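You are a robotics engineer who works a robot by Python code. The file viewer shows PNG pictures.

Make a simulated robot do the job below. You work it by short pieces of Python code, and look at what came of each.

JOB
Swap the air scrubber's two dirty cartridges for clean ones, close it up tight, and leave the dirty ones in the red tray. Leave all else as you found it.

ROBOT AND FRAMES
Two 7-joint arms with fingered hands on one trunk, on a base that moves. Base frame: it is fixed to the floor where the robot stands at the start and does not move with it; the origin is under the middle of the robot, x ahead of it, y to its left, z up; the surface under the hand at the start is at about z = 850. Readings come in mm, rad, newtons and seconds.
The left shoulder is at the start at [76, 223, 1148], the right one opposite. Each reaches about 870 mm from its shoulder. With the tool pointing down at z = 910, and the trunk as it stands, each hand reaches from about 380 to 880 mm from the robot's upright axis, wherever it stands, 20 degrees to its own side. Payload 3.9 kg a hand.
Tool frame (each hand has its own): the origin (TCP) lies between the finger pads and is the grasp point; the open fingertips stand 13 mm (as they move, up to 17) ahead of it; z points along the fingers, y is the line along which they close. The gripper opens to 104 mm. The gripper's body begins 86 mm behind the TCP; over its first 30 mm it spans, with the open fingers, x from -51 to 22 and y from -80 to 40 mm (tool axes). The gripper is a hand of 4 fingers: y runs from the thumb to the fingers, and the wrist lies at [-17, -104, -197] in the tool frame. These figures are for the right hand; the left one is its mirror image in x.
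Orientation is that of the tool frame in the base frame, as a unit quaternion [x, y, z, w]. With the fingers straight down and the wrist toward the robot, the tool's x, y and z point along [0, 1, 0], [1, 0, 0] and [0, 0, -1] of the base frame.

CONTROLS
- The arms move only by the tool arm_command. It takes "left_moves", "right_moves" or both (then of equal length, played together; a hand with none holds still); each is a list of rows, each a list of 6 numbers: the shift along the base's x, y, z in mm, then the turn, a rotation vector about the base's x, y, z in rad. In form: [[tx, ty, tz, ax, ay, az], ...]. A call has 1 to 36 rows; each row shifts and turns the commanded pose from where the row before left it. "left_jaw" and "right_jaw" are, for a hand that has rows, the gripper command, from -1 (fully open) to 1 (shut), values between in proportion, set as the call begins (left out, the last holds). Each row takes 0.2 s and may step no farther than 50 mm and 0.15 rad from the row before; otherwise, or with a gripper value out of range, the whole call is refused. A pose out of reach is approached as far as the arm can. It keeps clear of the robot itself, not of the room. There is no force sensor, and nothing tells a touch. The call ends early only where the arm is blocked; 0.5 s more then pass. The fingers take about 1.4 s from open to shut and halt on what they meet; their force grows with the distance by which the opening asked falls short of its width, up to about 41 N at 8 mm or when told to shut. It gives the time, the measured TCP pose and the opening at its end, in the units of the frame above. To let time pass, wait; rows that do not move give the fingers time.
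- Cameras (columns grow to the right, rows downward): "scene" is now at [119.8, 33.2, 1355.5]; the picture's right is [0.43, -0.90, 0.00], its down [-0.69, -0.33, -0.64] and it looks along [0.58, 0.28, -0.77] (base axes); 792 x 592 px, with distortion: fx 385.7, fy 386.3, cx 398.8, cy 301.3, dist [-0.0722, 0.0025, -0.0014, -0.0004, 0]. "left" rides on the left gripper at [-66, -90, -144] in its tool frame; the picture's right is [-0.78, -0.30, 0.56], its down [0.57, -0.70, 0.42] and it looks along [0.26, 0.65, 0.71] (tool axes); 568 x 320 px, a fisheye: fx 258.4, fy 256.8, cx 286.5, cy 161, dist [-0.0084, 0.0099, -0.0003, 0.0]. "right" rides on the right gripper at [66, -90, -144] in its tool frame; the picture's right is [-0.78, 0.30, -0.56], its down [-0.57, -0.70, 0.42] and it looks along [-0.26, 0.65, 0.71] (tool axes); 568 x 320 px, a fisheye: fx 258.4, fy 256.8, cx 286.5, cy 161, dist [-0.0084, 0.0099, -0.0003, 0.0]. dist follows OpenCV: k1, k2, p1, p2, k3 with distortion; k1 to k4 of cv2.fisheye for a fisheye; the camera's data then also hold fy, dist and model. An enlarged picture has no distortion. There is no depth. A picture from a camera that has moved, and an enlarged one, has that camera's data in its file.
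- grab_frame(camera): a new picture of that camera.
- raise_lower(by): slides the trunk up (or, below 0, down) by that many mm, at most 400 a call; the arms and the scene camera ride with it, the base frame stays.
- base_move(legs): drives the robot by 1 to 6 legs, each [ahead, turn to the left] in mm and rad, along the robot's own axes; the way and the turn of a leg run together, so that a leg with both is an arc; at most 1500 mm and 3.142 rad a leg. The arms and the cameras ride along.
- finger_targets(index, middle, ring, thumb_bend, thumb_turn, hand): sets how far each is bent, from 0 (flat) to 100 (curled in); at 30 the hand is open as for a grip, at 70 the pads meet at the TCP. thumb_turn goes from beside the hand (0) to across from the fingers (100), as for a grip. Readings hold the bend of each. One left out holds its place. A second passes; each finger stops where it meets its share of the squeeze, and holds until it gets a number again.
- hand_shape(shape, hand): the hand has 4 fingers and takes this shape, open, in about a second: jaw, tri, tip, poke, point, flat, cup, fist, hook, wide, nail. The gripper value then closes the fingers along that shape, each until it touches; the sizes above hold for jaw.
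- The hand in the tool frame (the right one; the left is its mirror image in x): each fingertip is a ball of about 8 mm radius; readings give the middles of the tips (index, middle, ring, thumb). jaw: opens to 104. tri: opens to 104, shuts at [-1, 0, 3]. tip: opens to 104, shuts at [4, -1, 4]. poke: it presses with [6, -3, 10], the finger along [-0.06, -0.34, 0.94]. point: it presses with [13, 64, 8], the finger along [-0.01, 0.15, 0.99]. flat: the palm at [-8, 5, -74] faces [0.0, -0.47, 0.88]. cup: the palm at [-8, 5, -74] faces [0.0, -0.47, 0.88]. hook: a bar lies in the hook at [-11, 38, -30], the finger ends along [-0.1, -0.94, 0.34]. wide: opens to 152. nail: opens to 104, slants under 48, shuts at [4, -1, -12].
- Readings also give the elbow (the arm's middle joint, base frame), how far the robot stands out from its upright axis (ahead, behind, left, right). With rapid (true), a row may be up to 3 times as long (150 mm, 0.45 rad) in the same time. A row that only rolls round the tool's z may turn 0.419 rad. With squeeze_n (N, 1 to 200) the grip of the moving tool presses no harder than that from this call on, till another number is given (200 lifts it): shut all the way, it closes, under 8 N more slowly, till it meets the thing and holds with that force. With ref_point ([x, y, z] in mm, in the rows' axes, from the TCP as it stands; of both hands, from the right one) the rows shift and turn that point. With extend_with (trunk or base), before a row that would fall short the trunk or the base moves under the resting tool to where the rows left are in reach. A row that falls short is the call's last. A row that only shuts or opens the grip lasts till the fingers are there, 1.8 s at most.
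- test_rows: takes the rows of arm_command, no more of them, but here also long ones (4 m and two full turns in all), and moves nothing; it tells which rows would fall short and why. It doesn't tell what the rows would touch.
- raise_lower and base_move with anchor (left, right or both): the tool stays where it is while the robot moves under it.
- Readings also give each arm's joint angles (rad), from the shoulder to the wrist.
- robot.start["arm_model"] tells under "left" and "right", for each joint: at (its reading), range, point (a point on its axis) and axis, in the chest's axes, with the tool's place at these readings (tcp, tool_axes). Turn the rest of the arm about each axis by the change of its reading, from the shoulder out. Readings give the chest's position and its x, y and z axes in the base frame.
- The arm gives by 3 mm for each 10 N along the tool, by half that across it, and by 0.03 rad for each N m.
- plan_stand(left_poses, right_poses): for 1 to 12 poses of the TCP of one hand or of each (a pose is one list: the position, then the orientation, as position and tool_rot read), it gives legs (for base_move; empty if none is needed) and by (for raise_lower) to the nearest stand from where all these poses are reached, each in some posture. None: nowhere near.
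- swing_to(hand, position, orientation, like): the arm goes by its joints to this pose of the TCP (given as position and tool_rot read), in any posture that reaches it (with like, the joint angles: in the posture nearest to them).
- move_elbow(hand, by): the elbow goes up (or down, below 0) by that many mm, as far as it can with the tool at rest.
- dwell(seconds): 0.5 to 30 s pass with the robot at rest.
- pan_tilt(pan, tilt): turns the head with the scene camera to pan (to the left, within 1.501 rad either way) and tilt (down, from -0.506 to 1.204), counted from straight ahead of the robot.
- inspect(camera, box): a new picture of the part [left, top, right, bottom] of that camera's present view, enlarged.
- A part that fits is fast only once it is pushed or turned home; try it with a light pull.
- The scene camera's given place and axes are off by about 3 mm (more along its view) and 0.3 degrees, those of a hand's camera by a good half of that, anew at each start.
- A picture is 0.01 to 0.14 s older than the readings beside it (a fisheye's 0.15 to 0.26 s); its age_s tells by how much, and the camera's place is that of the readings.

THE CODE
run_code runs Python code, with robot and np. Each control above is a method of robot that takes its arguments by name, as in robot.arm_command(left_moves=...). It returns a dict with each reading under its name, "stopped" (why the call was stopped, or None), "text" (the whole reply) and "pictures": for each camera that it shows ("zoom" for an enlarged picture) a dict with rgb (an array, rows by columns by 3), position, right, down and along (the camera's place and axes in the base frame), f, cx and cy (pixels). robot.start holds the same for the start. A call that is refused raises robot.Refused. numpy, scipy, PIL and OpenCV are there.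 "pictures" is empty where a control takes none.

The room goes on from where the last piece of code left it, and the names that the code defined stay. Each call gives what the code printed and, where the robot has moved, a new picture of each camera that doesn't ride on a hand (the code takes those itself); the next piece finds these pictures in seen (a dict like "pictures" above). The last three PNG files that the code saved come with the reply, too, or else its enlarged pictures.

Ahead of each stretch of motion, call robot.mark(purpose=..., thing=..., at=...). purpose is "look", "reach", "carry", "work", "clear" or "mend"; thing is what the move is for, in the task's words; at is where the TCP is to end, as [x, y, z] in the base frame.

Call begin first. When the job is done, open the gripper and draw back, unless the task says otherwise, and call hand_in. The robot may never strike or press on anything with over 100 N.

Request:
begin()

```text
The code runs in /workdir/runs/start0.
time_s: 0.0
left_position: [437.8, 418.6, 1178.4]
left_tool_rot: [0.707, 0.707, 0.001, 0.0]
left_gripper_width: 103.7
left_shape: jaw
left_bend: [30.0, 30.0, 30.0, 30.0, 98.0]
left_fingertips: [[-11.9, 58.6, 3.9], [10.5, 59.9, 3.9], [36.0, 59.5, 0.4], [0.0, -59.7, 0.9]]
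left_joint angles: [0.284, 1.248, 0.616, 2.157, 1.395, -1.936, 0.466]
left_elbow: [143.8, 498.9, 1086.9]
right_position: [617.8, -22.1, 1228.8]
right_tool_rot: [0.707, 0.708, -0.001, 0.0]
right_gripper_width: 103.4
right_shape: jaw
right_bend: [30.0, 30.0, 30.0, 30.0, 98.0]
right_fingertips: [[12.4, 59.1, 3.8], [-10.5, 60.5, 4.6], [-34.4, 58.9, -0.2], [0.1, -60.0, 0.7]]
right_joint angles: [1.84, 0.799, -1.028, 1.208, -1.824, 1.614, -2.365]
right_elbow: [343.4, -298.0, 1289.0]
trunk travel left (down, up): [-600.0, 340.0]
robot x, y, heading: [-1.0, 0.4, -0.002]
stands out: [695.0, 235.0, 573.0, 376.0]
chest position: [0.8, -0.0, 1145.8]
chest axes: [[1.0, 0.0, -0.0002], [0.0, 1.0, -0.0001], [0.0002, 0.0001, 1.0]]
head pan, tilt: [0.443, 0.873]
at 0 s; pictures: scene
```

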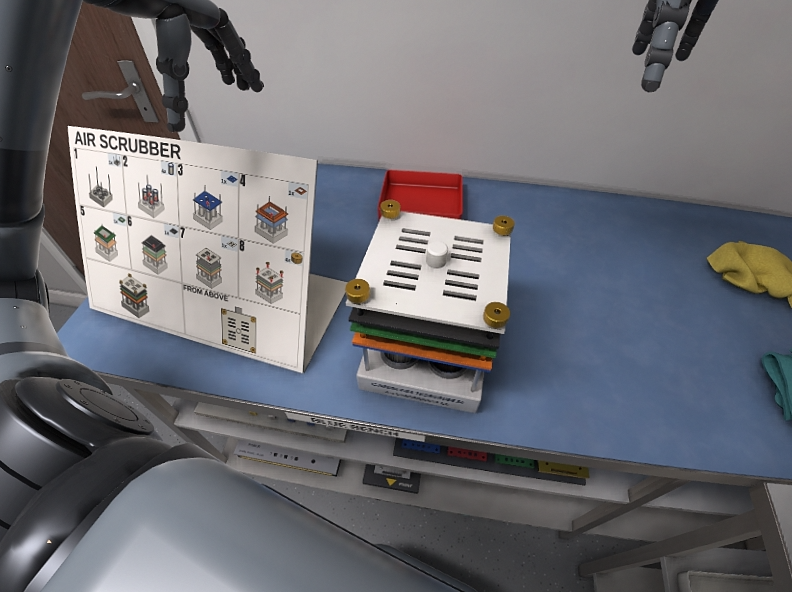

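```python
from PIL import Image
import cv2, json
def sv(p,name,scale=1):
    im=Image.fromarray(np.asarray(p['rgb']).astype(np.uint8))
    if scale!=1: im=im.resize((int(im.width*scale),int(im.height*scale)),Image.LANCZOS)
    im.save(name)
print(robot.start.keys())
print(robot.start['arm_model'])
r=robot.inspect(camera='scene',box=[60,120,330,380]); sv(r['pictures']['zoom'],'a.png'); print({k:v for k,v in r['pictures']['zoom'].items() if k!='rgb'}, r['pictures']['zoom']['rgb'].shape)
r=robot.inspect(camera='scene',box=[320,160,540,430]); sv(r['pictures']['zoom'],'b.png')
r=robot.inspect(camera='scene',box=[180,380,620,520]); sv(r['pictures']['zoom'],'c.png')
```

```text
dict_keys(['stopped', 'text', 'time_s', 'left_position', 'left_tool_rot', 'left_gripper_width', 'left_shape', 'left_bend', 'left_fingertips', 'left_joint angles', 'left_elbow', 'right_position', 'right_tool_rot', 'right_gripper_width', 'right_shape', 'right_bend', 'right_fingertips', 'right_joint angles', 'right_elbow', 'trunk travel left (down, up)', 'robot x, y, heading', 'stands out', 'chest position', 'chest axes', 'head pan, tilt', 'pictures', 'arm_model'])
{'left': {'at': [0.28466, 1.24774, 0.61575, 2.15723, 1.39504, -1.93522, 0.46653], 'range': [[-1.15192, 2.96706], [-0.40143, 2.56563], [-2.56563, 2.56563], [0.03491, 2.51327], [-2.86234, 2.86234], [-2.00713, 2.00713], [-3.00197, 3.00197]], 'point': [[69.8, 153.4, 0.1], [75.6, 222.7, 0.9], [89.8, 304.3, -24.7], [142.4, 498.5, -62.1], [206.5, 478.0, 28.8], [333.4, 435.6, 227.8], [366.5, 435.6, 183.8]], 'axis': [[0.0001, -0.9553, -0.2956], [0.9597, -0.083, 0.2684], [-0.1639, -0.9414, 0.2949], [0.7407, -0.3149, -0.5935], [-0.452, 0.4201, -0.7869], [-0.36, -0.893, -0.27], [-0.6015, 0.0009, 0.7989]], 'slides': [False, False, False, False, False, False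, False], 'tcp': [437.7, 418.6, 31.2], 'tool_axes': [[0.0007, 1.0, -0.0006], [1.0, -0.0007, -0.0004], [-0.0004, -0.0006, -1.0]]}, 'right': {'at': [1.83958, 0.80006, -1.028, 1.20707, -1.82387, 1.61478, -2.3651], 'range': [[-1.15192, 2.96706], [-0.40143, 2.56563], [-2.56563, 2.56563], [0.03491, 2.51327], [-2.86234, 2.86234], [-2.00713, 2.00713], [-3.00197, 3.00197]], 'point': [[69.8, -153.7, 0.1], [89.6, -215.5, 24.9], [163.0, -249.3, 56.5], [341.9, -301.3, 140.9], [421.9, -245.3, 197.9], [513.2, -39.1, 279.6], [546.3, -39.1, 235.6]], 'axis': [[-0.0001, -0.9554, 0.2954], [0.2657, -0.2848, -0.921], [0.846, -0.3892, 0.3644], [-0.4663, -0.2087, 0.8597], [0.5425, 0.7001, 0.4642], [-0.5597, 0.7134, -0.4217], [0.6019, 0.0002, -0.7985]], 'slides': [False, False, False, False, False, False, False], 'tcp': [617.7, -22.3, 83.0], 'tool_axes': [[-0.0001, 1.0, 0.0002], [1.0, 0.0001, 0.0001], [0.0001, 0.0002, -1.0]]}}
{'position': array([ 119.8,   33.2, 1355.5]), 'right': array([ 0.4297, -0.903 ,  0.    ]), 'down': array([-0.6917, -0.3292, -0.6429]), 'along': array([ 0.5805,  0.2762, -0.766 ]), 'f': 808.6, 'cx': 853.5, 'cy': 410.4, 'age_s': 0.052} (588, 792, 3)
at 0 s; pictures: a.png, b.png, c.png
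```

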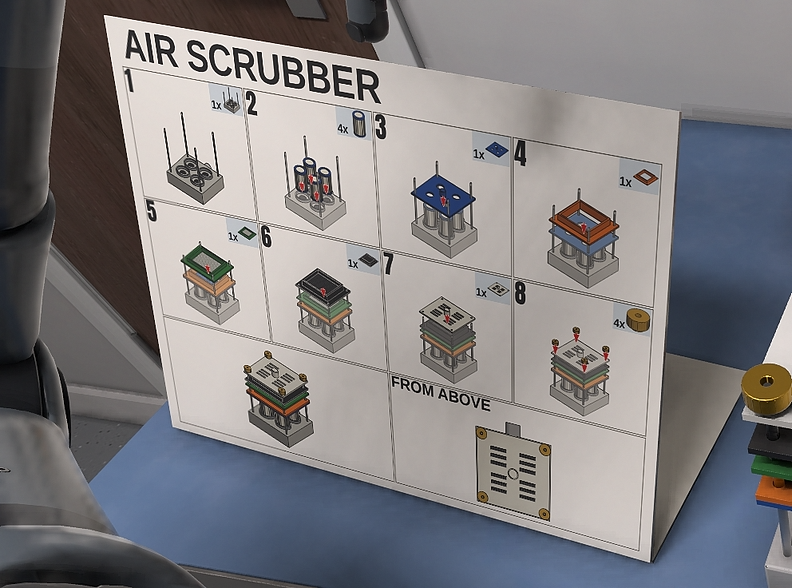

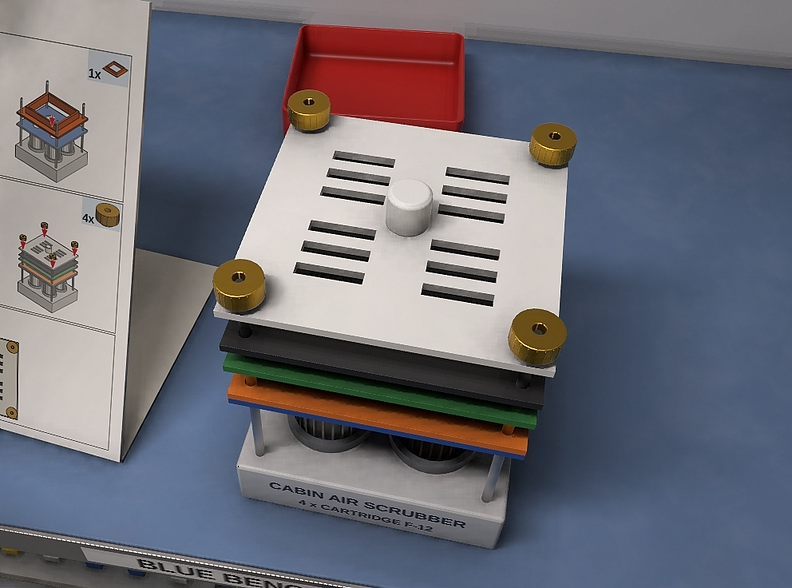

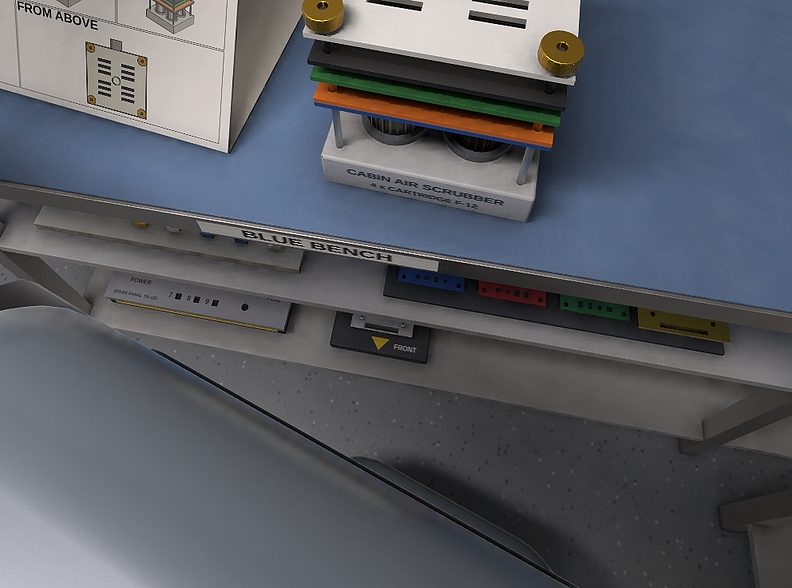

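```python
r=robot.inspect(camera='scene',box=[70,140,200,240]); sv(r['pictures']['zoom'],'a.png',1.5)
r=robot.inspect(camera='scene',box=[180,160,315,260]); sv(r['pictures']['zoom'],'b.png',1.5)
r=robot.inspect(camera='scene',box=[80,205,200,325]); sv(r['pictures']['zoom'],'c.png',1.5)
```

```text
at 0 s; pictures: a.png, b.png, c.png
```

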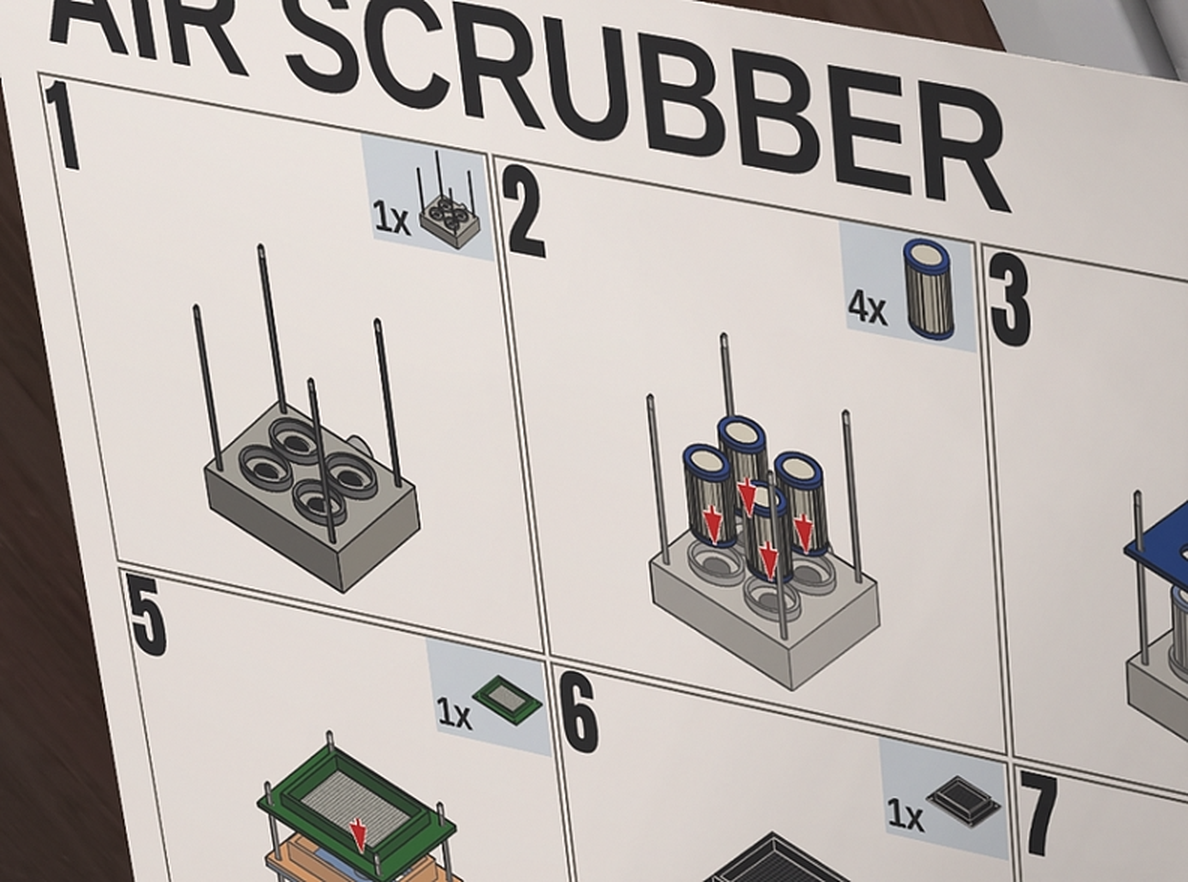

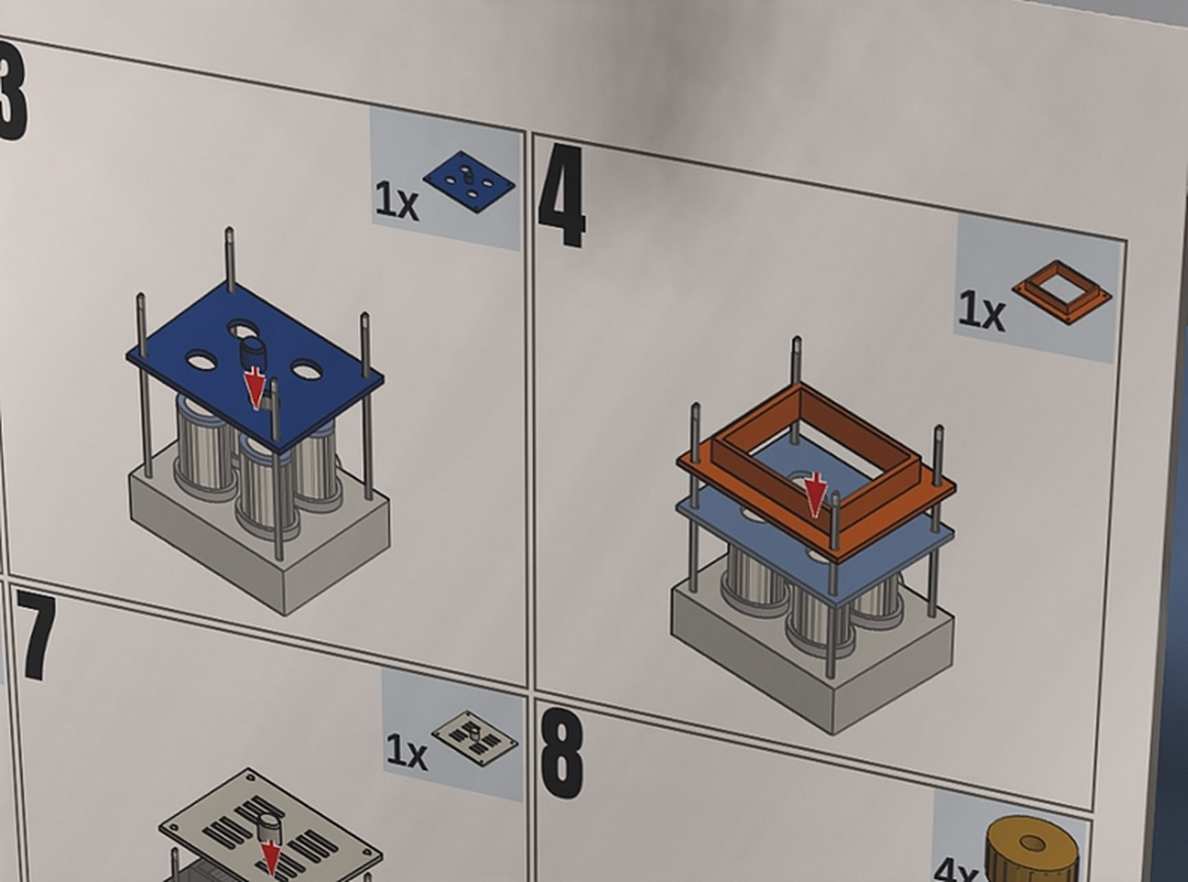

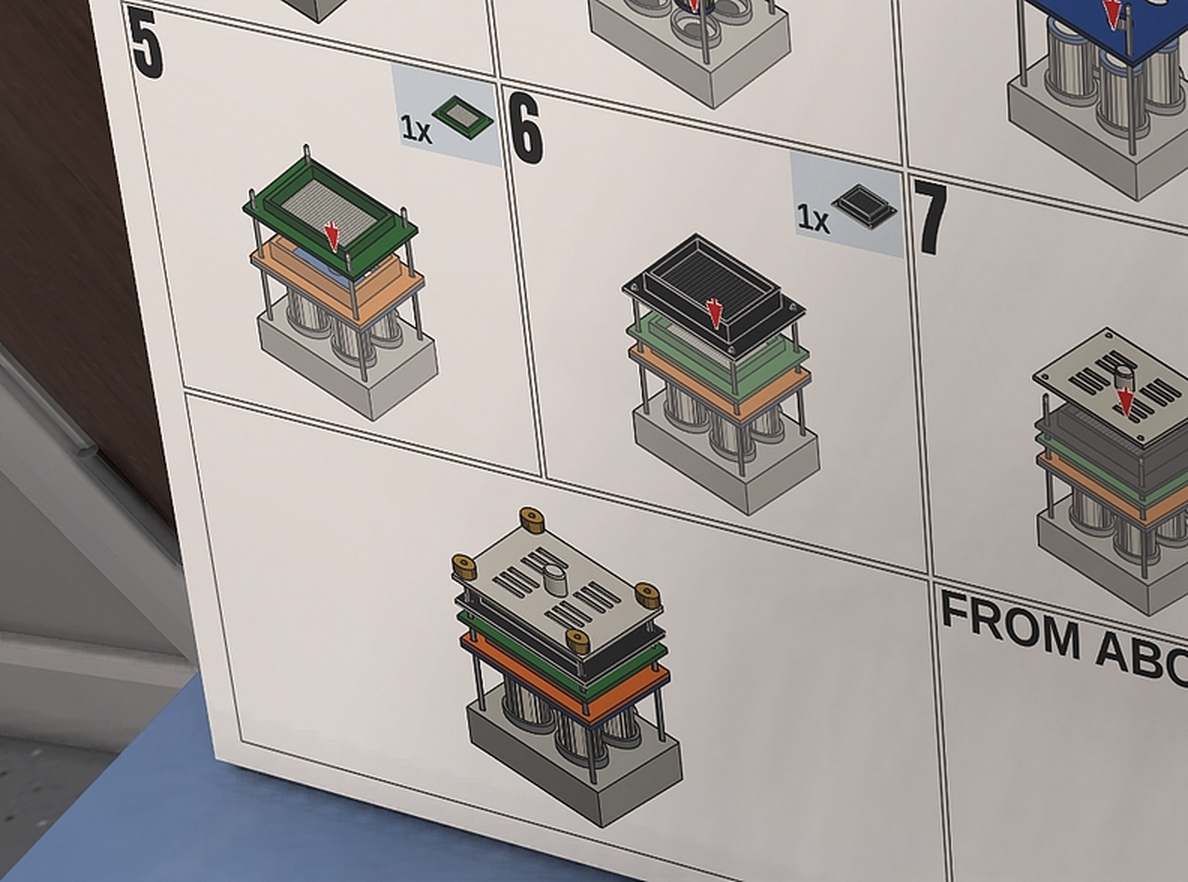

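```python
r=robot.inspect(camera='scene',box=[180,235,315,365]); sv(r['pictures']['zoom'],'a.png',1.5)
r=robot.grab_frame(camera='left'); sv(r['pictures']['left'],'b.png',2); print({k:v for k,v in r['pictures']['left'].items() if k!='rgb'})
r=robot.grab_frame(camera='right'); sv(r['pictures']['right'],'c.png',2)
print({k:v for k,v in robot.start['pictures']['scene'].items() if k!='rgb'})
```

```text
{'position': array([ 347. ,  353.9, 1321.6]), 'right': array([-0.2965, -0.7769, -0.5555]), 'down': array([-0.7008,  0.5721, -0.4261]), 'along': array([ 0.6488,  0.2631, -0.7141]), 'f': 258.4, 'cx': 286.5, 'cy': 161.0, 'fy': 256.8, 'dist': array([-0.0084,  0.0099, -0.0003,  0.    ]), 'model': 'fisheye', 'age_s': 0.214}
{'position': array([ 119.8,   33.2, 1355.5]), 'right': array([ 0.4297, -0.903 ,  0.    ]), 'down': array([-0.6917, -0.3292, -0.6429]), 'along': array([ 0.5805,  0.2762, -0.766 ]), 'f': 385.7, 'cx': 398.8, 'cy': 301.3, 'fy': 386.3, 'dist': array([-0.0722,  0.0025, -0.0014, -0.0004,  0.    ]), 'model': 'radial', 'age_s': 0.052}
at 0 s; pictures: a.png, b.png, c.png
```

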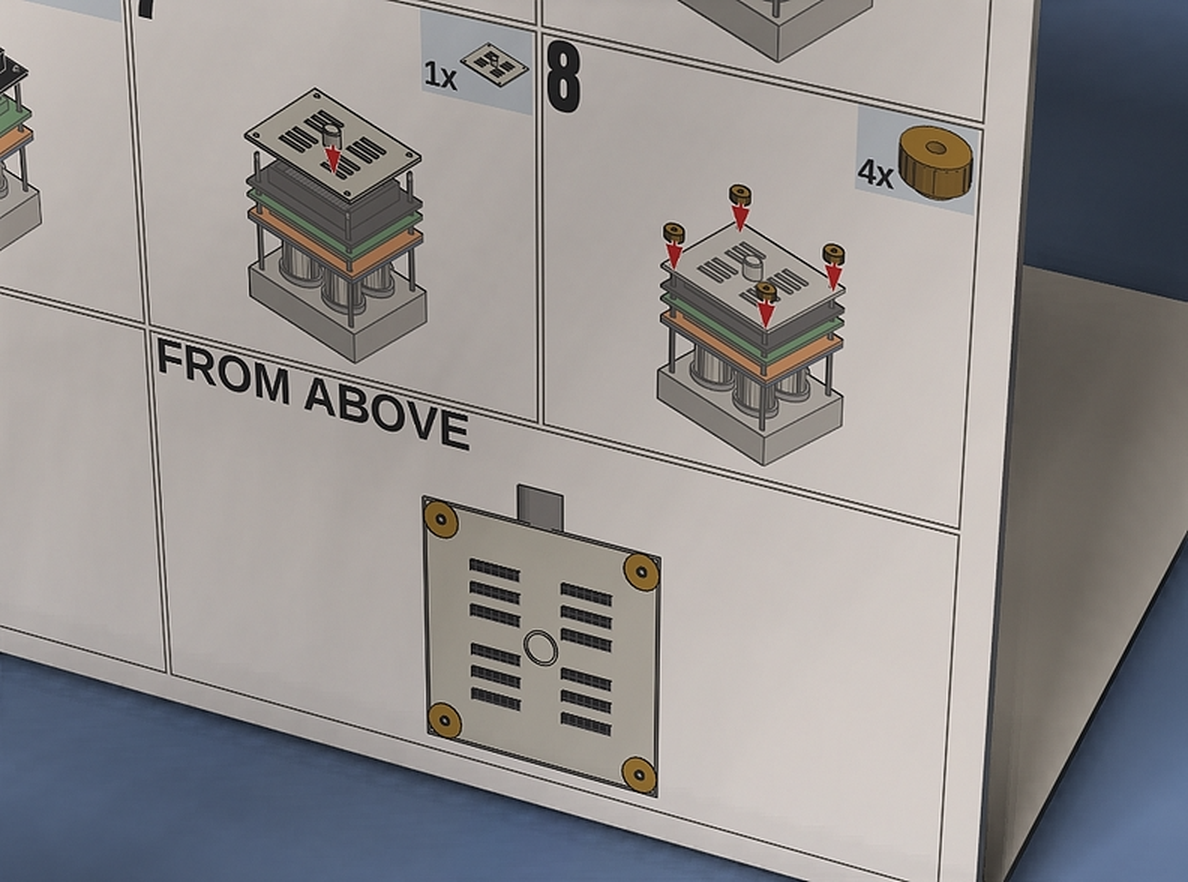

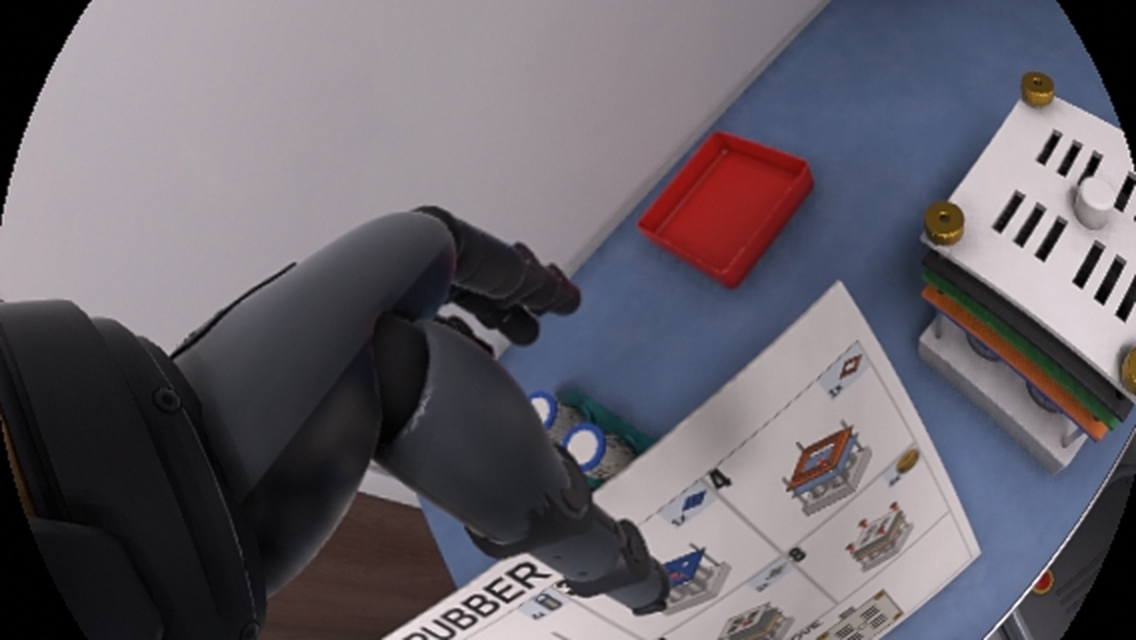

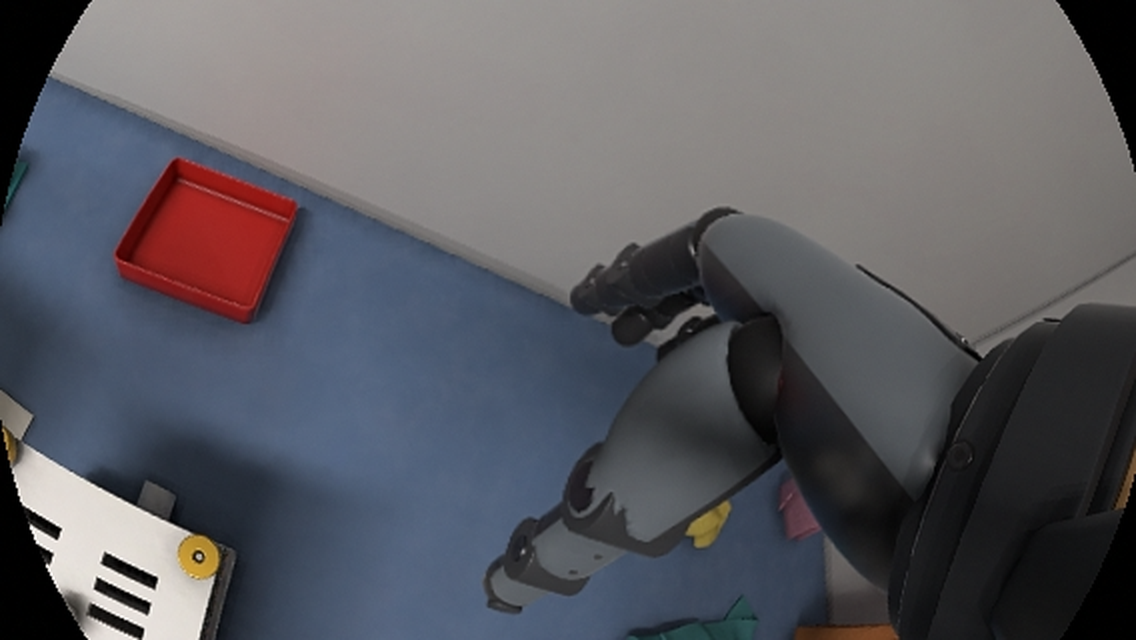

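```python
from scipy.spatial.transform import Rotation as Rot
from scipy.optimize import least_squares
def ray(p,u,v):
    f=p['f']; fy=p.get('fy',f); m=p.get('model')
    K=np.array([[f,0,p['cx']],[0,fy,p['cy']],[0,0,1.]])
    pt=np.array([[[u,v]]],float)
    if m=='fisheye':
        x,y=cv2.fisheye.undistortPoints(pt,K,np.array(p['dist'],float))[0,0]
    elif m=='radial':
        x,y=cv2.undistortPointsIter(pt,K,np.array(p['dist'],float),None,None,(3,50,1e-9))[0,0]
    else:
        x,y=(u-p['cx'])/f,(v-p['cy'])/fy
    d=x*np.array(p['right'])+y*np.array(p['down'])+np.array(p['along'])
    return np.array(p['position'],float),d/np.linalg.norm(d)
def onz(p,u,v,z):
    o,d=ray(p,u,v); return o+d*(z-o[2])/d[2]
def proj(p,X):
    X=np.atleast_2d(np.array(X,float))-np.array(p['position'])
    c=np.stack([X@np.array(p['right']),X@np.array(p['down']),X@np.array(p['along'])],1)
    f=p['f']; fy=p.get('fy',f); m=p.get('model')
    x=c[:,0]/c[:,2]; y=c[:,1]/c[:,2]
    if m=='fisheye':
        rr=np.hypot(c[:,0],c[:,1]); th=np.arctan2(rr,c[:,2]); k=p['dist']
        td=th*(1+k[0]*th**2+k[1]*th**4+k[2]*th**6+k[3]*th**8)
        x=c[:,0]/np.maximum(rr,1e-9)*td; y=c[:,1]/np.maximum(rr,1e-9)*td
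    elif m=='radial':
        k1,k2,p1,p2,k3=p['dist']; r2=x*x+y*y; g=1+k1*r2+k2*r2*r2+k3*r2**3
        x,y=x*g+2*p1*x*y+p2*(r2+2*x*x), y*g+p1*(r2+2*y*y)+2*p2*x*y
    return np.stack([f*x+p['cx'],fy*y+p['cy']],1)
def tri(obs):
    A=np.zeros((3,3)); b=np.zeros(3); rs=[]
    for p,u,v in obs:
        o,d=ray(p,u,v); M=np.eye(3)-np.outer(d,d); A+=M; b+=M@o; rs.append((o,M))
    X=np.linalg.solve(A,b)
    return X,[round(float(np.linalg.norm(M@(X-o))),2) for o,M in rs]
np.set_printoptions(precision=2,suppress=True,linewidth=160)
S0=robot.start['pictures']['scene']
L0=robot.grab_frame(camera='left')['pictures']['left']
R0=robot.grab_frame(camera='right')['pictures']['right']
print('nut far right',tri([(S0,504,221),(L0,1038/2,83/2),(R0,199/2,556/2)]))
print('nut far left',tri([(S0,390,205),(L0,945/2,216/2)]))
print('knob',tri([(S0,437,247),(L0,1098/2,193/2)]))
print('tray rim far-left',tri([(S0,386,171),(L0,640/2,225/2),(R0,176/2,159/2)]))
print('tray rim far-right',tri([(S0,462,175),(L0,720/2,133/2),(R0,297/2,203/2)]))
print('card top right',tri([(S0,317,160),(L0,839/2,281/2)]))
print('card bottom right',tri([(S0,303,372),(L0,981/2,552/2)]))
for n,(u,v) in dict(bench_front_l=(70,366),bench_front_m=(420,432),bench_front_r=(780,476),back_l=(330,163),back_r=(785,216),card_bl=(90,307),card_back=(352,283),base_fl=(357,386),base_fr=(477,412),yellow=(710,260),teal=(764,357)).items(): print(n,onz(S0,u,v,850))
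print('clean',onz(L0,583/2,447/2,930),onz(L0,540/2,410/2,930))
r=robot.inspect(camera='left',box=[230,160,350,270]); sv(r['pictures']['zoom'],'a.png',1.5)
r=robot.inspect(camera='left',box=[440,20,568,250]); sv(r['pictures']['zoom'],'b.png',1.5)
```

```text
nut far right (array([ 511.88,   75.98, 1060.27]), [2.69, 1.57, 2.59])
nut far left (array([ 479.99,  217.13, 1062.  ]), [0.35, 0.35])
knob (array([ 424.88,  132.71, 1067.83]), [1.35, 1.35])
tray rim far-left (array([811.38, 387.74, 882.57]), [5.96, 2.49, 3.96])
tray rim far-right (array([864.12, 229.99, 884.48]), [3.21, 4.11, 2.83])
card top right (array([ 461.7 ,  305.48, 1112.43]), [0.4, 0.4])
card bottom right (array([312.59, 282.89, 857.4 ]), [2.05, 2.05])
bench_front_l [158.28 627.06 850.  ]
bench_front_m [308.49  91.42 850.  ]
bench_front_r [ 445.76 -377.21  850.  ]
back_l [833.42 561.86 850.  ]
back_r [1126.52 -492.41  850.  ]
card_bl [254.73 704.21 850.  ]
card_back [505.42 309.12 850.  ]
base_fl [332.12 201.36 850.  ]
base_fr [368.34  31.01 850.  ]
yellow [ 865.29 -298.91  850.  ]
teal [ 651.29 -375.64  850.  ]
clean [567.95 537.65 930.  ] [631.55 568.66 930.  ]
at 0 s; pictures: a.png, b.png
```

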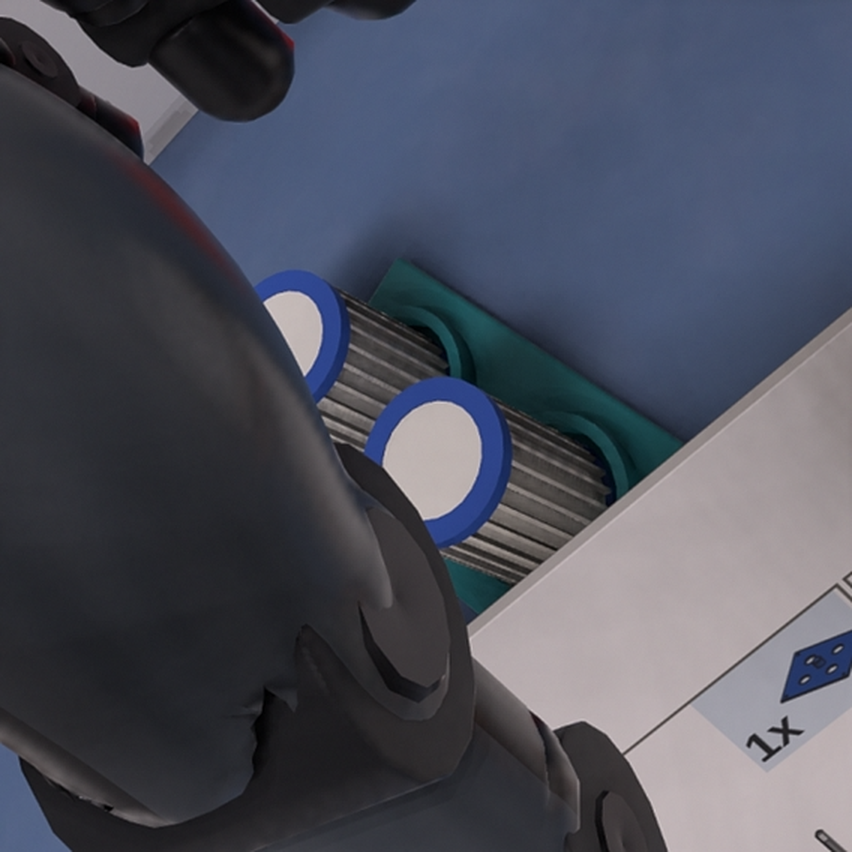

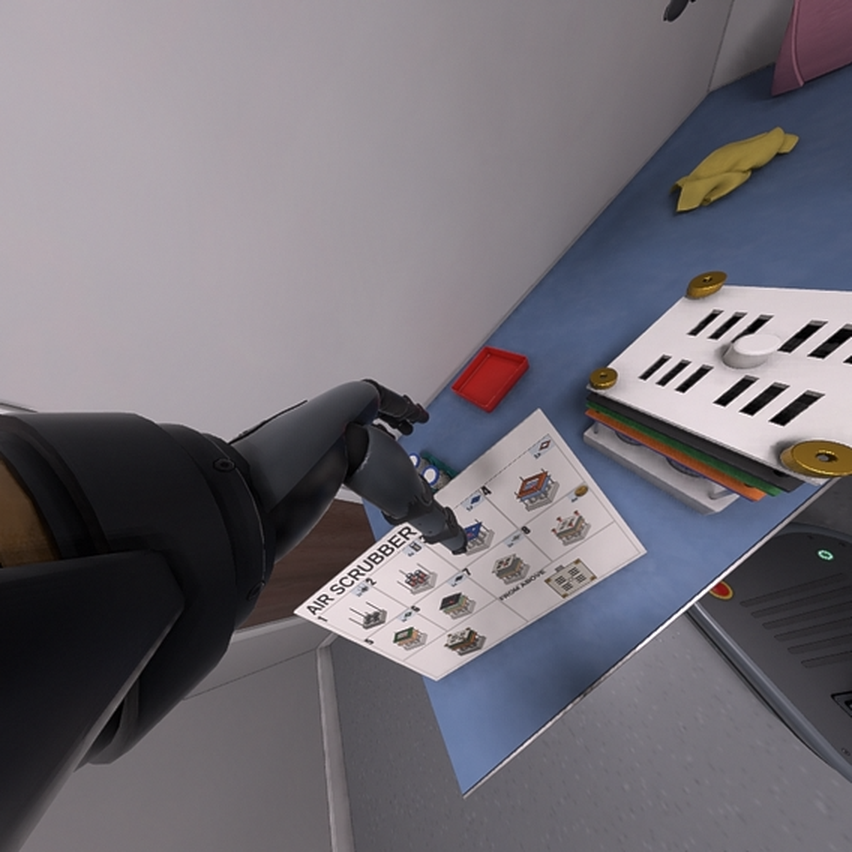

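```python
Z1=robot.inspect(camera='scene',box=[335,265,425,395])['pictures']['zoom']; sv(Z1,'a.png',1.5)
Z2=robot.inspect(camera='scene',box=[425,290,525,420])['pictures']['zoom']; sv(Z2,'b.png',1.5)
Z3=robot.inspect(camera='scene',box=[372,185,522,285])['pictures']['zoom']; sv(Z3,'c.png',1.5)
for z in (Z1,Z2,Z3): print(z['rgb'].shape,z['f'],z['cx'],z['cy'],z['along'])
```

```text
(588, 792, 3) 1735.6 481.1 163.3 [ 0.58  0.28 -0.77]
(588, 792, 3) 1719.1 51.7 50.3 [ 0.58  0.28 -0.77]
(588, 792, 3) 2011.9 140.5 642.8 [ 0.58  0.28 -0.77]
at 0 s; pictures: a.png, b.png, c.png
```

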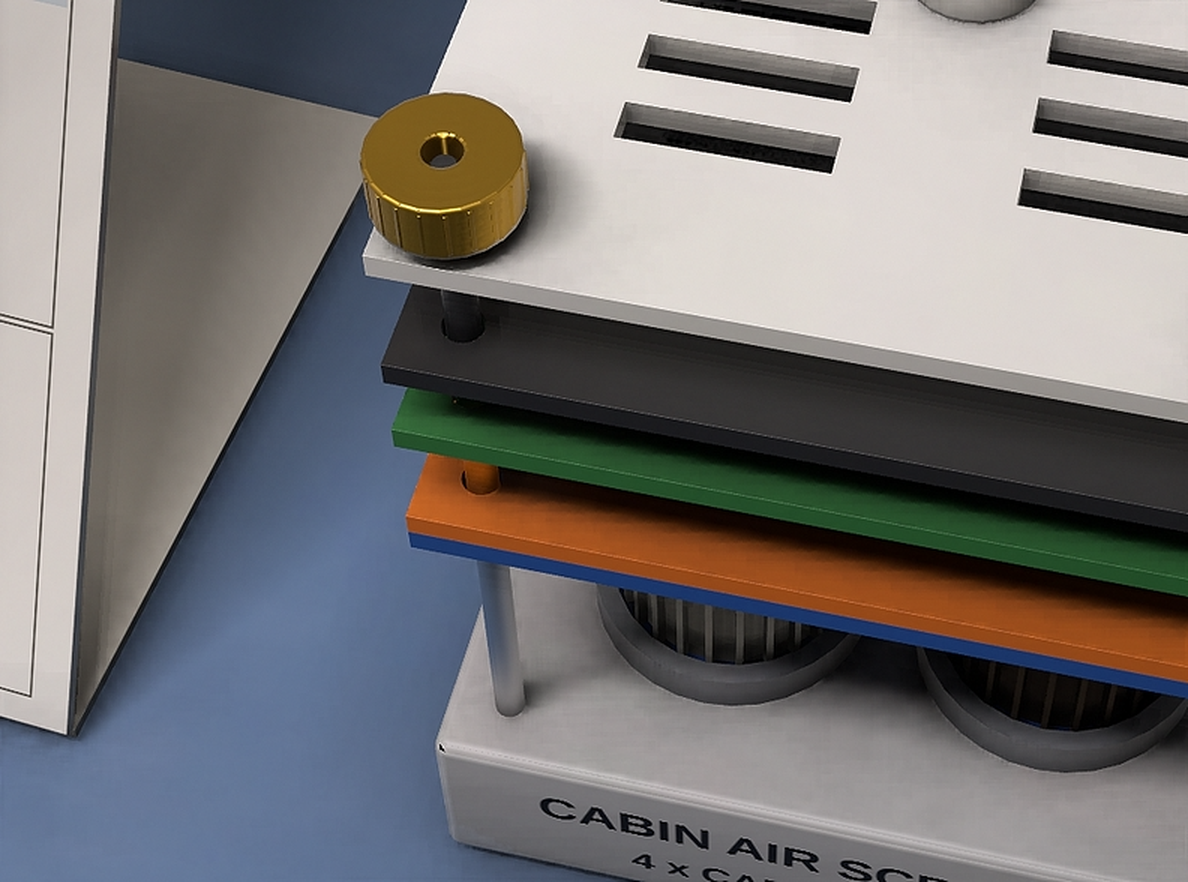

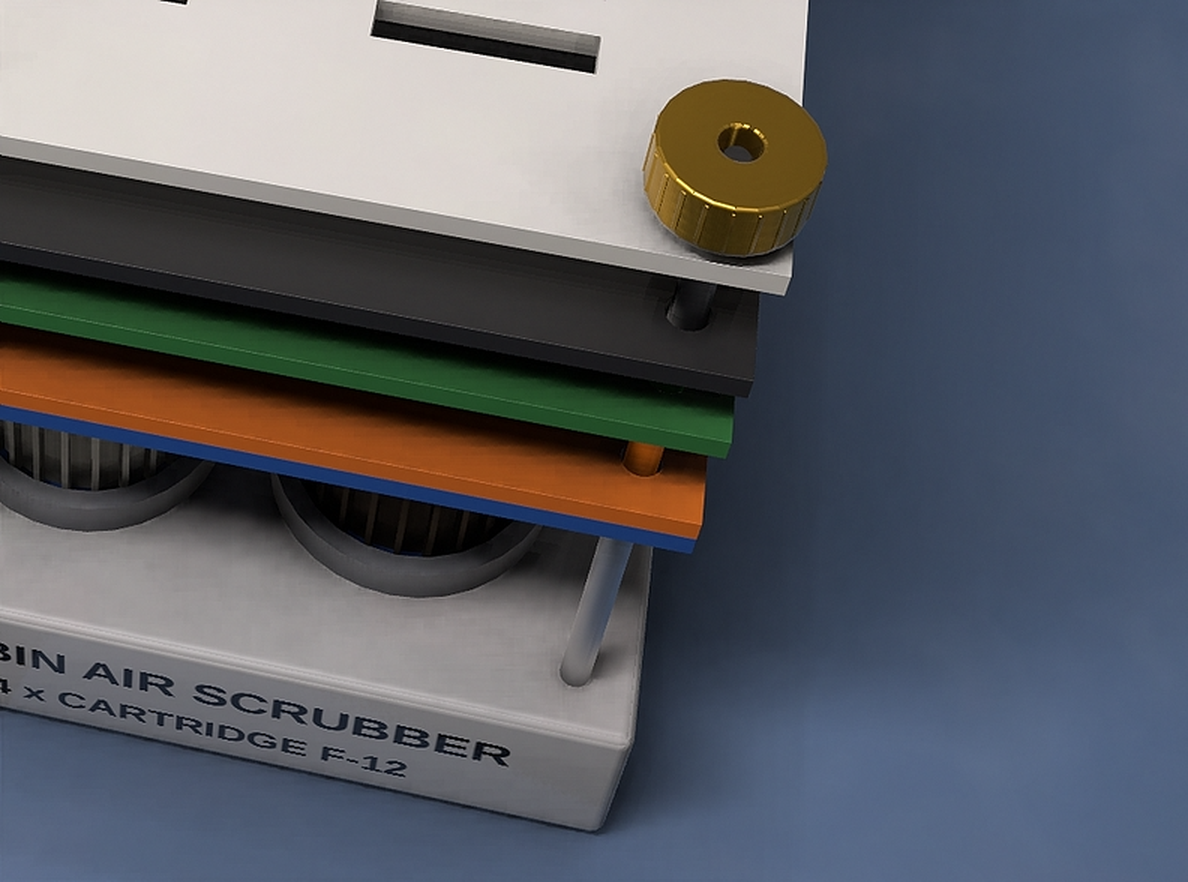

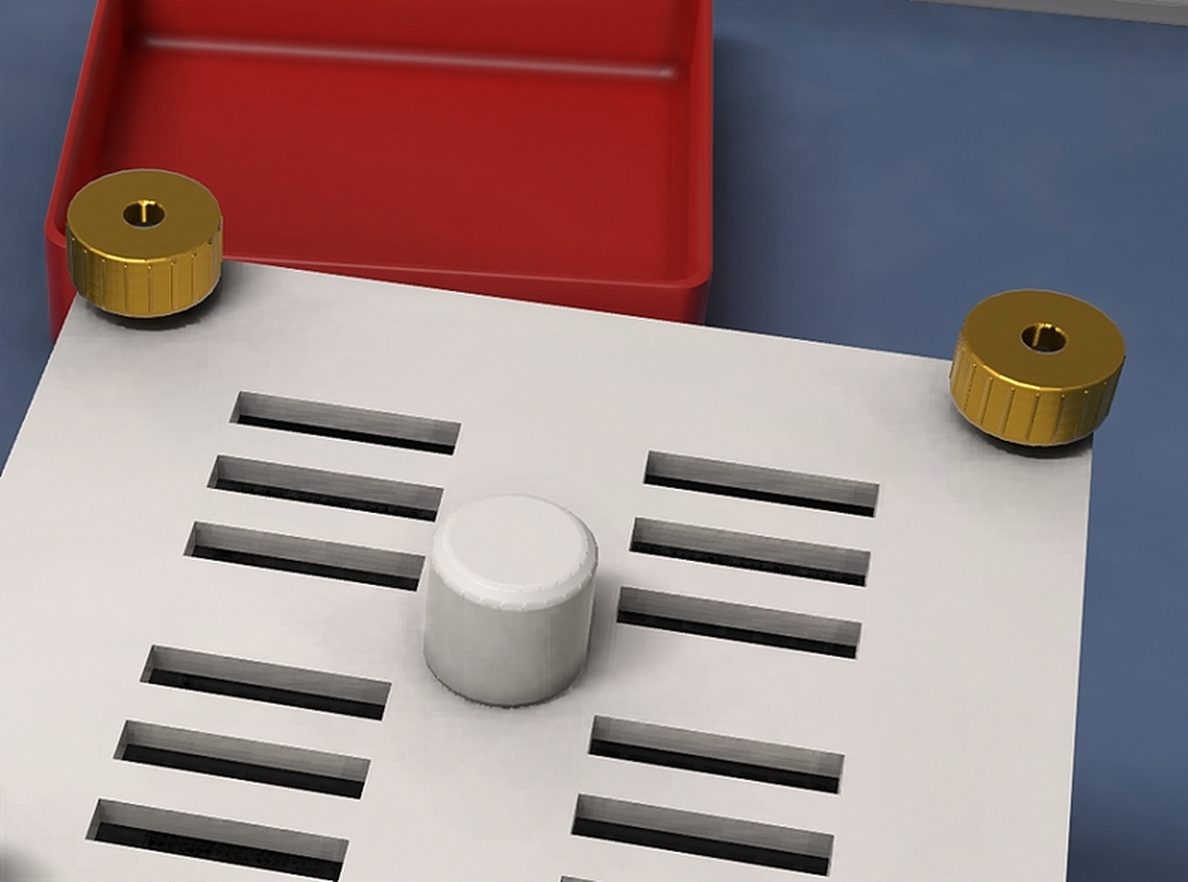

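```python
def zoom(cam,box): return robot.inspect(camera=cam,box=[int(round(b)) for b in box])['pictures']['zoom']
ZL1=zoom('left',[455,90,495,130]); sv(ZL1,'a.png',1)
ZL2=zoom('left',[500,25,540,65]); sv(ZL2,'b.png',1)
ZR1=zoom('right',[75,255,125,305]); sv(ZR1,'c.png',1)
for z in (ZL1,ZL2,ZR1): print(z['rgb'].shape,z['f'],z['cx'],z['cy'],z['along'],z['position'])
```

```text
(568, 568, 3) 1802.3 -1388.1 747.5 [ 0.65  0.26 -0.71] [ 347.   353.9 1321.6]
(568, 568, 3) 933.8 -1088.5 977.0 [ 0.65  0.26 -0.71] [ 347.   353.9 1321.6]
(568, 568, 3) 1148.5 1447.2 -469.5 [ 0.65 -0.27 -0.71] [ 527.1   44.6 1373.4]
at 0 s; pictures: a.png, b.png, c.png
```

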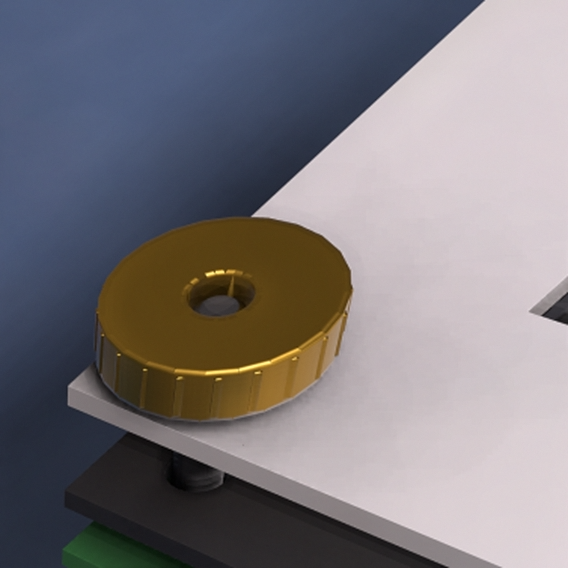

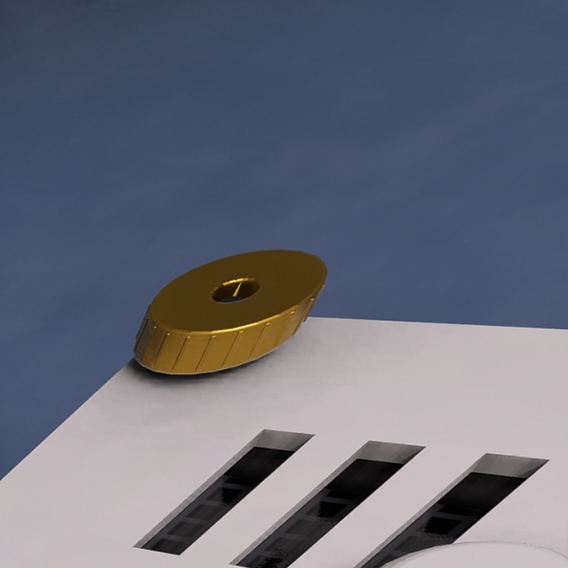

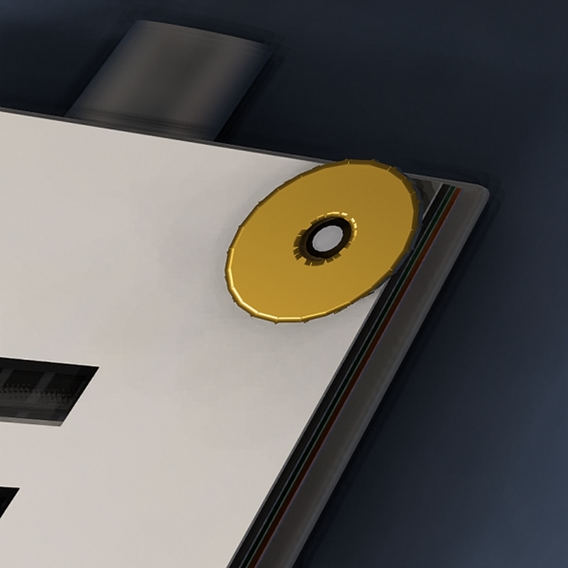

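```python
def s(u,v,k=1.5): return ((u+.5)/k-.5,(v+.5)/k-.5)
print('BL',tri([(Z3,*s(144,213)),(ZL1,219,293)]))
print('BR',tri([(Z3,*s(1043,337)),(ZL2,236,290),(ZR1,325,239)]))
print('BR',tri([(Z3,*s(1043,337)),(ZL2,236,290)]), tri([(Z3,*s(1043,337)),(ZR1,325,239)]),tri([(ZL2,236,290),(ZR1,325,239)]))
for z in (1058,1060,1062,1064):
    N=[onz(Z1,*s(442,150),z),onz(Z2,*s(742,142),z),onz(Z3,*s(1043,337),z),onz(Z3,*s(144,213),z)]
    N=np.array(N); print(z,N[:,:2].ravel(),[round(np.linalg.norm(N[i]-N[(i+1)%4]),1) for i in range(4)],np.linalg.norm(N[0]-N[2]),np.linalg.norm(N[1]-N[3]), N.mean(0))
def zline(p,u,v,xy):
    o,d=ray(p,u,v); t=(np.array(xy)[:2]-o[:2])@d[:2]/(d[:2]@d[:2]); X=o+t*d; return X[2],np.linalg.norm(X[:2]-np.array(xy)[:2])
z=1061
nFL=onz(Z1,*s(442,150),z); nFR=onz(Z2,*s(742,142),z)
print('nut dia',np.linalg.norm(onz(Z2,*s(650,135),z)-onz(Z2,*s(828,158),z)), 'hole',np.linalg.norm(onz(Z2,*s(718,140),z)-onz(Z2,*s(767,145),z)))
print('rod foot',zline(Z2,*s(577,672),nFR),zline(Z1,*s(510,705),nFL))
print('black hole',zline(Z2,*s(690,313),nFR),'orange',zline(Z2,*s(643,460),nFR))
for zz in (1040,1042,1044,1046): 
    c=onz(Z2,*s(792,276),zz); print(zz,c,c-nFR,[ (n,np.round(zline(Z2,*s(u,v),c),1)) for n,u,v in [('lidb',786,294),('blackT',753,379),('blackB',748,396),('greenT',731,443),('greenB',727,458),('orT',701,525),('orB',696,540),('blueB',692,553)]])
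```

```text
BL (array([ 480.65,  217.4 , 1060.5 ]), [0.71, 0.71])
BR (array([ 511.69,   75.72, 1060.16]), [2.29, 1.0, 2.36])
BR (array([ 510.27,   77.8 , 1061.78]), [0.64, 0.64]) (array([ 511.79,   75.49, 1061.25]), [2.22, 2.22]) (array([ 512.01,   73.78, 1057.47]), [0.34, 0.34])
1058 [344.02 187.59 375.81  46.56 516.31  78.22 484.7  218.9 ] [np.float64(144.6), np.float64(144.0), np.float64(144.2), np.float64(144.1)] 204.07404523827336 203.86044021052007 [ 430.21  132.82 1058.  ]
1060 [342.51 186.55 374.09  46.47 513.64  77.92 482.25 217.65] [np.float64(143.6), np.float64(143.1), np.float64(143.2), np.float64(143.2)] 202.70211888373038 202.4899498561636 [ 428.12  132.15 1060.  ]
1062 [341.   185.51 372.37  46.38 510.98  77.62 479.8  216.41] [np.float64(142.6), np.float64(142.1), np.float64(142.2), np.float64(142.2)] 201.3301925291874 201.1194595018072 [ 426.04  131.48 1062.  ]
1064 [339.5  184.48 370.65  46.29 508.31  77.31 477.34 215.16] [np.float64(141.7), np.float64(141.1), np.float64(141.3), np.float64(141.2)] 199.9582661746443 199.7489691474508 [ 423.95  130.81 1064.  ]
nut dia 25.597092669735353 hole 7.057766881934086
rod foot (np.float64(895.2836455418746), np.float64(0.5159882084601748)) (np.float64(894.3985203188156), np.float64(0.018084875801702222))
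black hole (np.float64(1017.5684667156899), np.float64(0.3168932732456158)) orange (np.float64(973.3791863937336), np.float64(0.27282209362210613))
1040 [ 369.51   33.4  1040.  ] [ -3.72 -13.02 -21.  ] [('lidb', array([1035.4,    0.1])), ('blackT', array([1011.9,    0.2])), ('blackB', array([1007.1,    0. ])), ('greenT', array([993.1,   0. ])), ('greenB', array([988.6,   0.2])), ('orT', array([966.6,   0.1])), ('orB', array([961.6,   0. ])), ('blueB', array([957.2,   0.1]))]
1042 [ 367.92   33.4  1042.  ] [ -5.31 -13.02 -19.  ] [('lidb', array([1037.4,    0.1])), ('blackT', array([1014.1,    0.2])), ('blackB', array([1009.3,    0. ])), ('greenT', array([995.4,   0. ])), ('greenB', array([990.9,   0.2])), ('orT', array([969.1,   0.1])), ('orB', array([964.1,   0. ])), ('blueB', array([959.7,   0.1]))]
1044 [ 366.34   33.4  1044.  ] [ -6.89 -13.02 -17.  ] [('lidb', array([1039.4,    0.1])), ('blackT', array([1016.3,    0.2])), ('blackB', array([1011.5,    0. ])), ('greenT', array([997.6,   0. ])), ('greenB', array([993.2,   0.2])), ('orT', array([971.6,   0.1])), ('orB', array([966.6,   0. ])), ('blueB', array([962.2,   0.1]))]
1046 [ 364.76   33.4  1046.  ] [ -8.47 -13.03 -15.  ] [('lidb', array([1041.5,    0.1])), ('blackT', array([1018.4,    0.2])), ('blackB', array([1013.7,    0. ])), ('greenT', array([999.9,   0. ])), ('greenB', array([995.5,   0.2])), ('orT', array([974. ,   0.1])), ('orB', array([969.1,   0. ])), ('blueB', array([964.8,   0.1]))]
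at 0 s; pictures: none, as the robot has not moved
```

```python
AM=robot.start['arm_model']
def fk(hand,q,full=False):
    m=AM[hand]; R=np.eye(3); t=np.zeros(3); pts=[]; axs=[]
    for i in range(7):
        a=np.array(m['axis'][i]); a=a/np.linalg.norm(a); p=np.array(m['point'][i])
        pts.append(R@p+t); axs.append(R@a)
        th=q[i]-m['at'][i]
        K=np.array([[0,-a[2],a[1]],[a[2],0,-a[0]],[-a[1],a[0],0]])
        Ri=np.eye(3)+np.sin(th)*K+(1-np.cos(th))*K@K
        t=R@(p-Ri@p)+t; R=R@Ri
    P=R@np.array(m['tcp'])+t; T=R@np.array(m['tool_axes']).T
    return (P,T,np.array(pts),np.array(axs)) if full else (P,T)
def Rdown(yaw):  # fingers down; yaw=0: wrist toward robot
    return Rot.from_euler('z',yaw,degrees=True).as_matrix()@np.array([[0,1,0],[1,0,0],[0,0,-1.]]).T
def ik(hand,P,T,q0,it=60,mar=0.05):
    rg=np.array(AM[hand]['range']); q=np.array(q0,float); mid=rg.mean(1)
    for k in range(it):
        p,t,pts,ax=fk(hand,q,True)
        e=np.r_[(P-p)/300,Rot.from_matrix(T@t.T).as_rotvec()]
        if np.linalg.norm(e)<1e-3: return q,True
        J=np.vstack([np.cross(ax,p-pts).T/300,ax.T])
        free=np.ones(7,bool)
        for _ in range(3):
            Jf=J*free; dq=Jf.T@np.linalg.solve(Jf@Jf.T+1e-3*np.eye(6),e)
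            bad=((q+dq>rg[:,1]-mar)&(q>=rg[:,1]-mar-1e-6))|((q+dq<rg[:,0]+mar)&(q<=rg[:,0]+mar+1e-6))
            if not (bad&free).any(): break
            free&=~bad
        n=np.abs(dq).max()
        if n>0.3: dq*=0.3/n
        q=np.clip(q+dq,rg[:,0]+mar,rg[:,1]-mar)
    return q,False
def sweep(hand,P,q0,yaw0=0,step=10):
    q,ok=ik(hand,P,Rdown(yaw0),q0,150)
    if not ok: return None
    out=[]
    for sg in (-1,1):
        qq=q.copy(); y=yaw0
        while abs(y-yaw0)<300:
            q2,ok=ik(hand,P,Rdown(y+sg*step),qq,25)
            if not ok or np.abs(q2-qq).max()>0.6: break
            qq=q2; y+=sg*step
        out.append(y)
    return out,q
import time
t0=time.time()
for dz in (-86,-200,-300,-400):
  for x in (350,450,550,650):
    row=[]
    for y in (-200,-50,100,200):
        r=sweep('right',np.array([x,y,dz]),AM['right']['at'])
        row.append(r[0] if r else None)
    print(dz,x,row)
print(time.time()-t0)
```

```text
-86 350 [None, [-300, 60], [-300, 70], [-300, 70]]
-86 450 [[-300, 20], [-300, 50], [-300, 60], [-80, 60]]
-86 550 [[-300, 20], [-140, 40], [-90, 50], [-50, 50]]
-86 650 [[-120, 10], [-90, 30], [-50, 30], [-10, 30]]
-200 350 [None, [-290, 0], [-300, 70], [-300, 80]]
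-200 450 [[-300, 30], [-300, 50], [-300, 60], [-80, 60]]
-200 550 [[-300, 20], [-300, 40], [-100, 50], [-50, 50]]
-200 650 [[-130, 20], [-100, 30], [-50, 40], [-20, 30]]
-300 350 [None, [-300, 20], [-300, 80], [-290, 80]]
-300 450 [[-300, 30], [-300, 50], [-300, 60], [-70, 60]]
-300 550 [[-300, 20], [-300, 40], [-90, 50], [-40, 50]]
-300 650 [[-120, 20], [-90, 30], [-50, 30], [-10, 30]]
-400 350 [None, [-300, 160], [-300, 180], [-50, 80]]
-400 450 [[-300, 40], [-300, 130], [-300, 60], [-50, 60]]
-400 550 [[-300, 30], [-150, 40], [-70, 50], [-30, 50]]
-400 650 [[-110, 20], [-80, 30], [-30, 30], None]
5.316846609115601
at 0 s; pictures: none, as the robot has not moved
```

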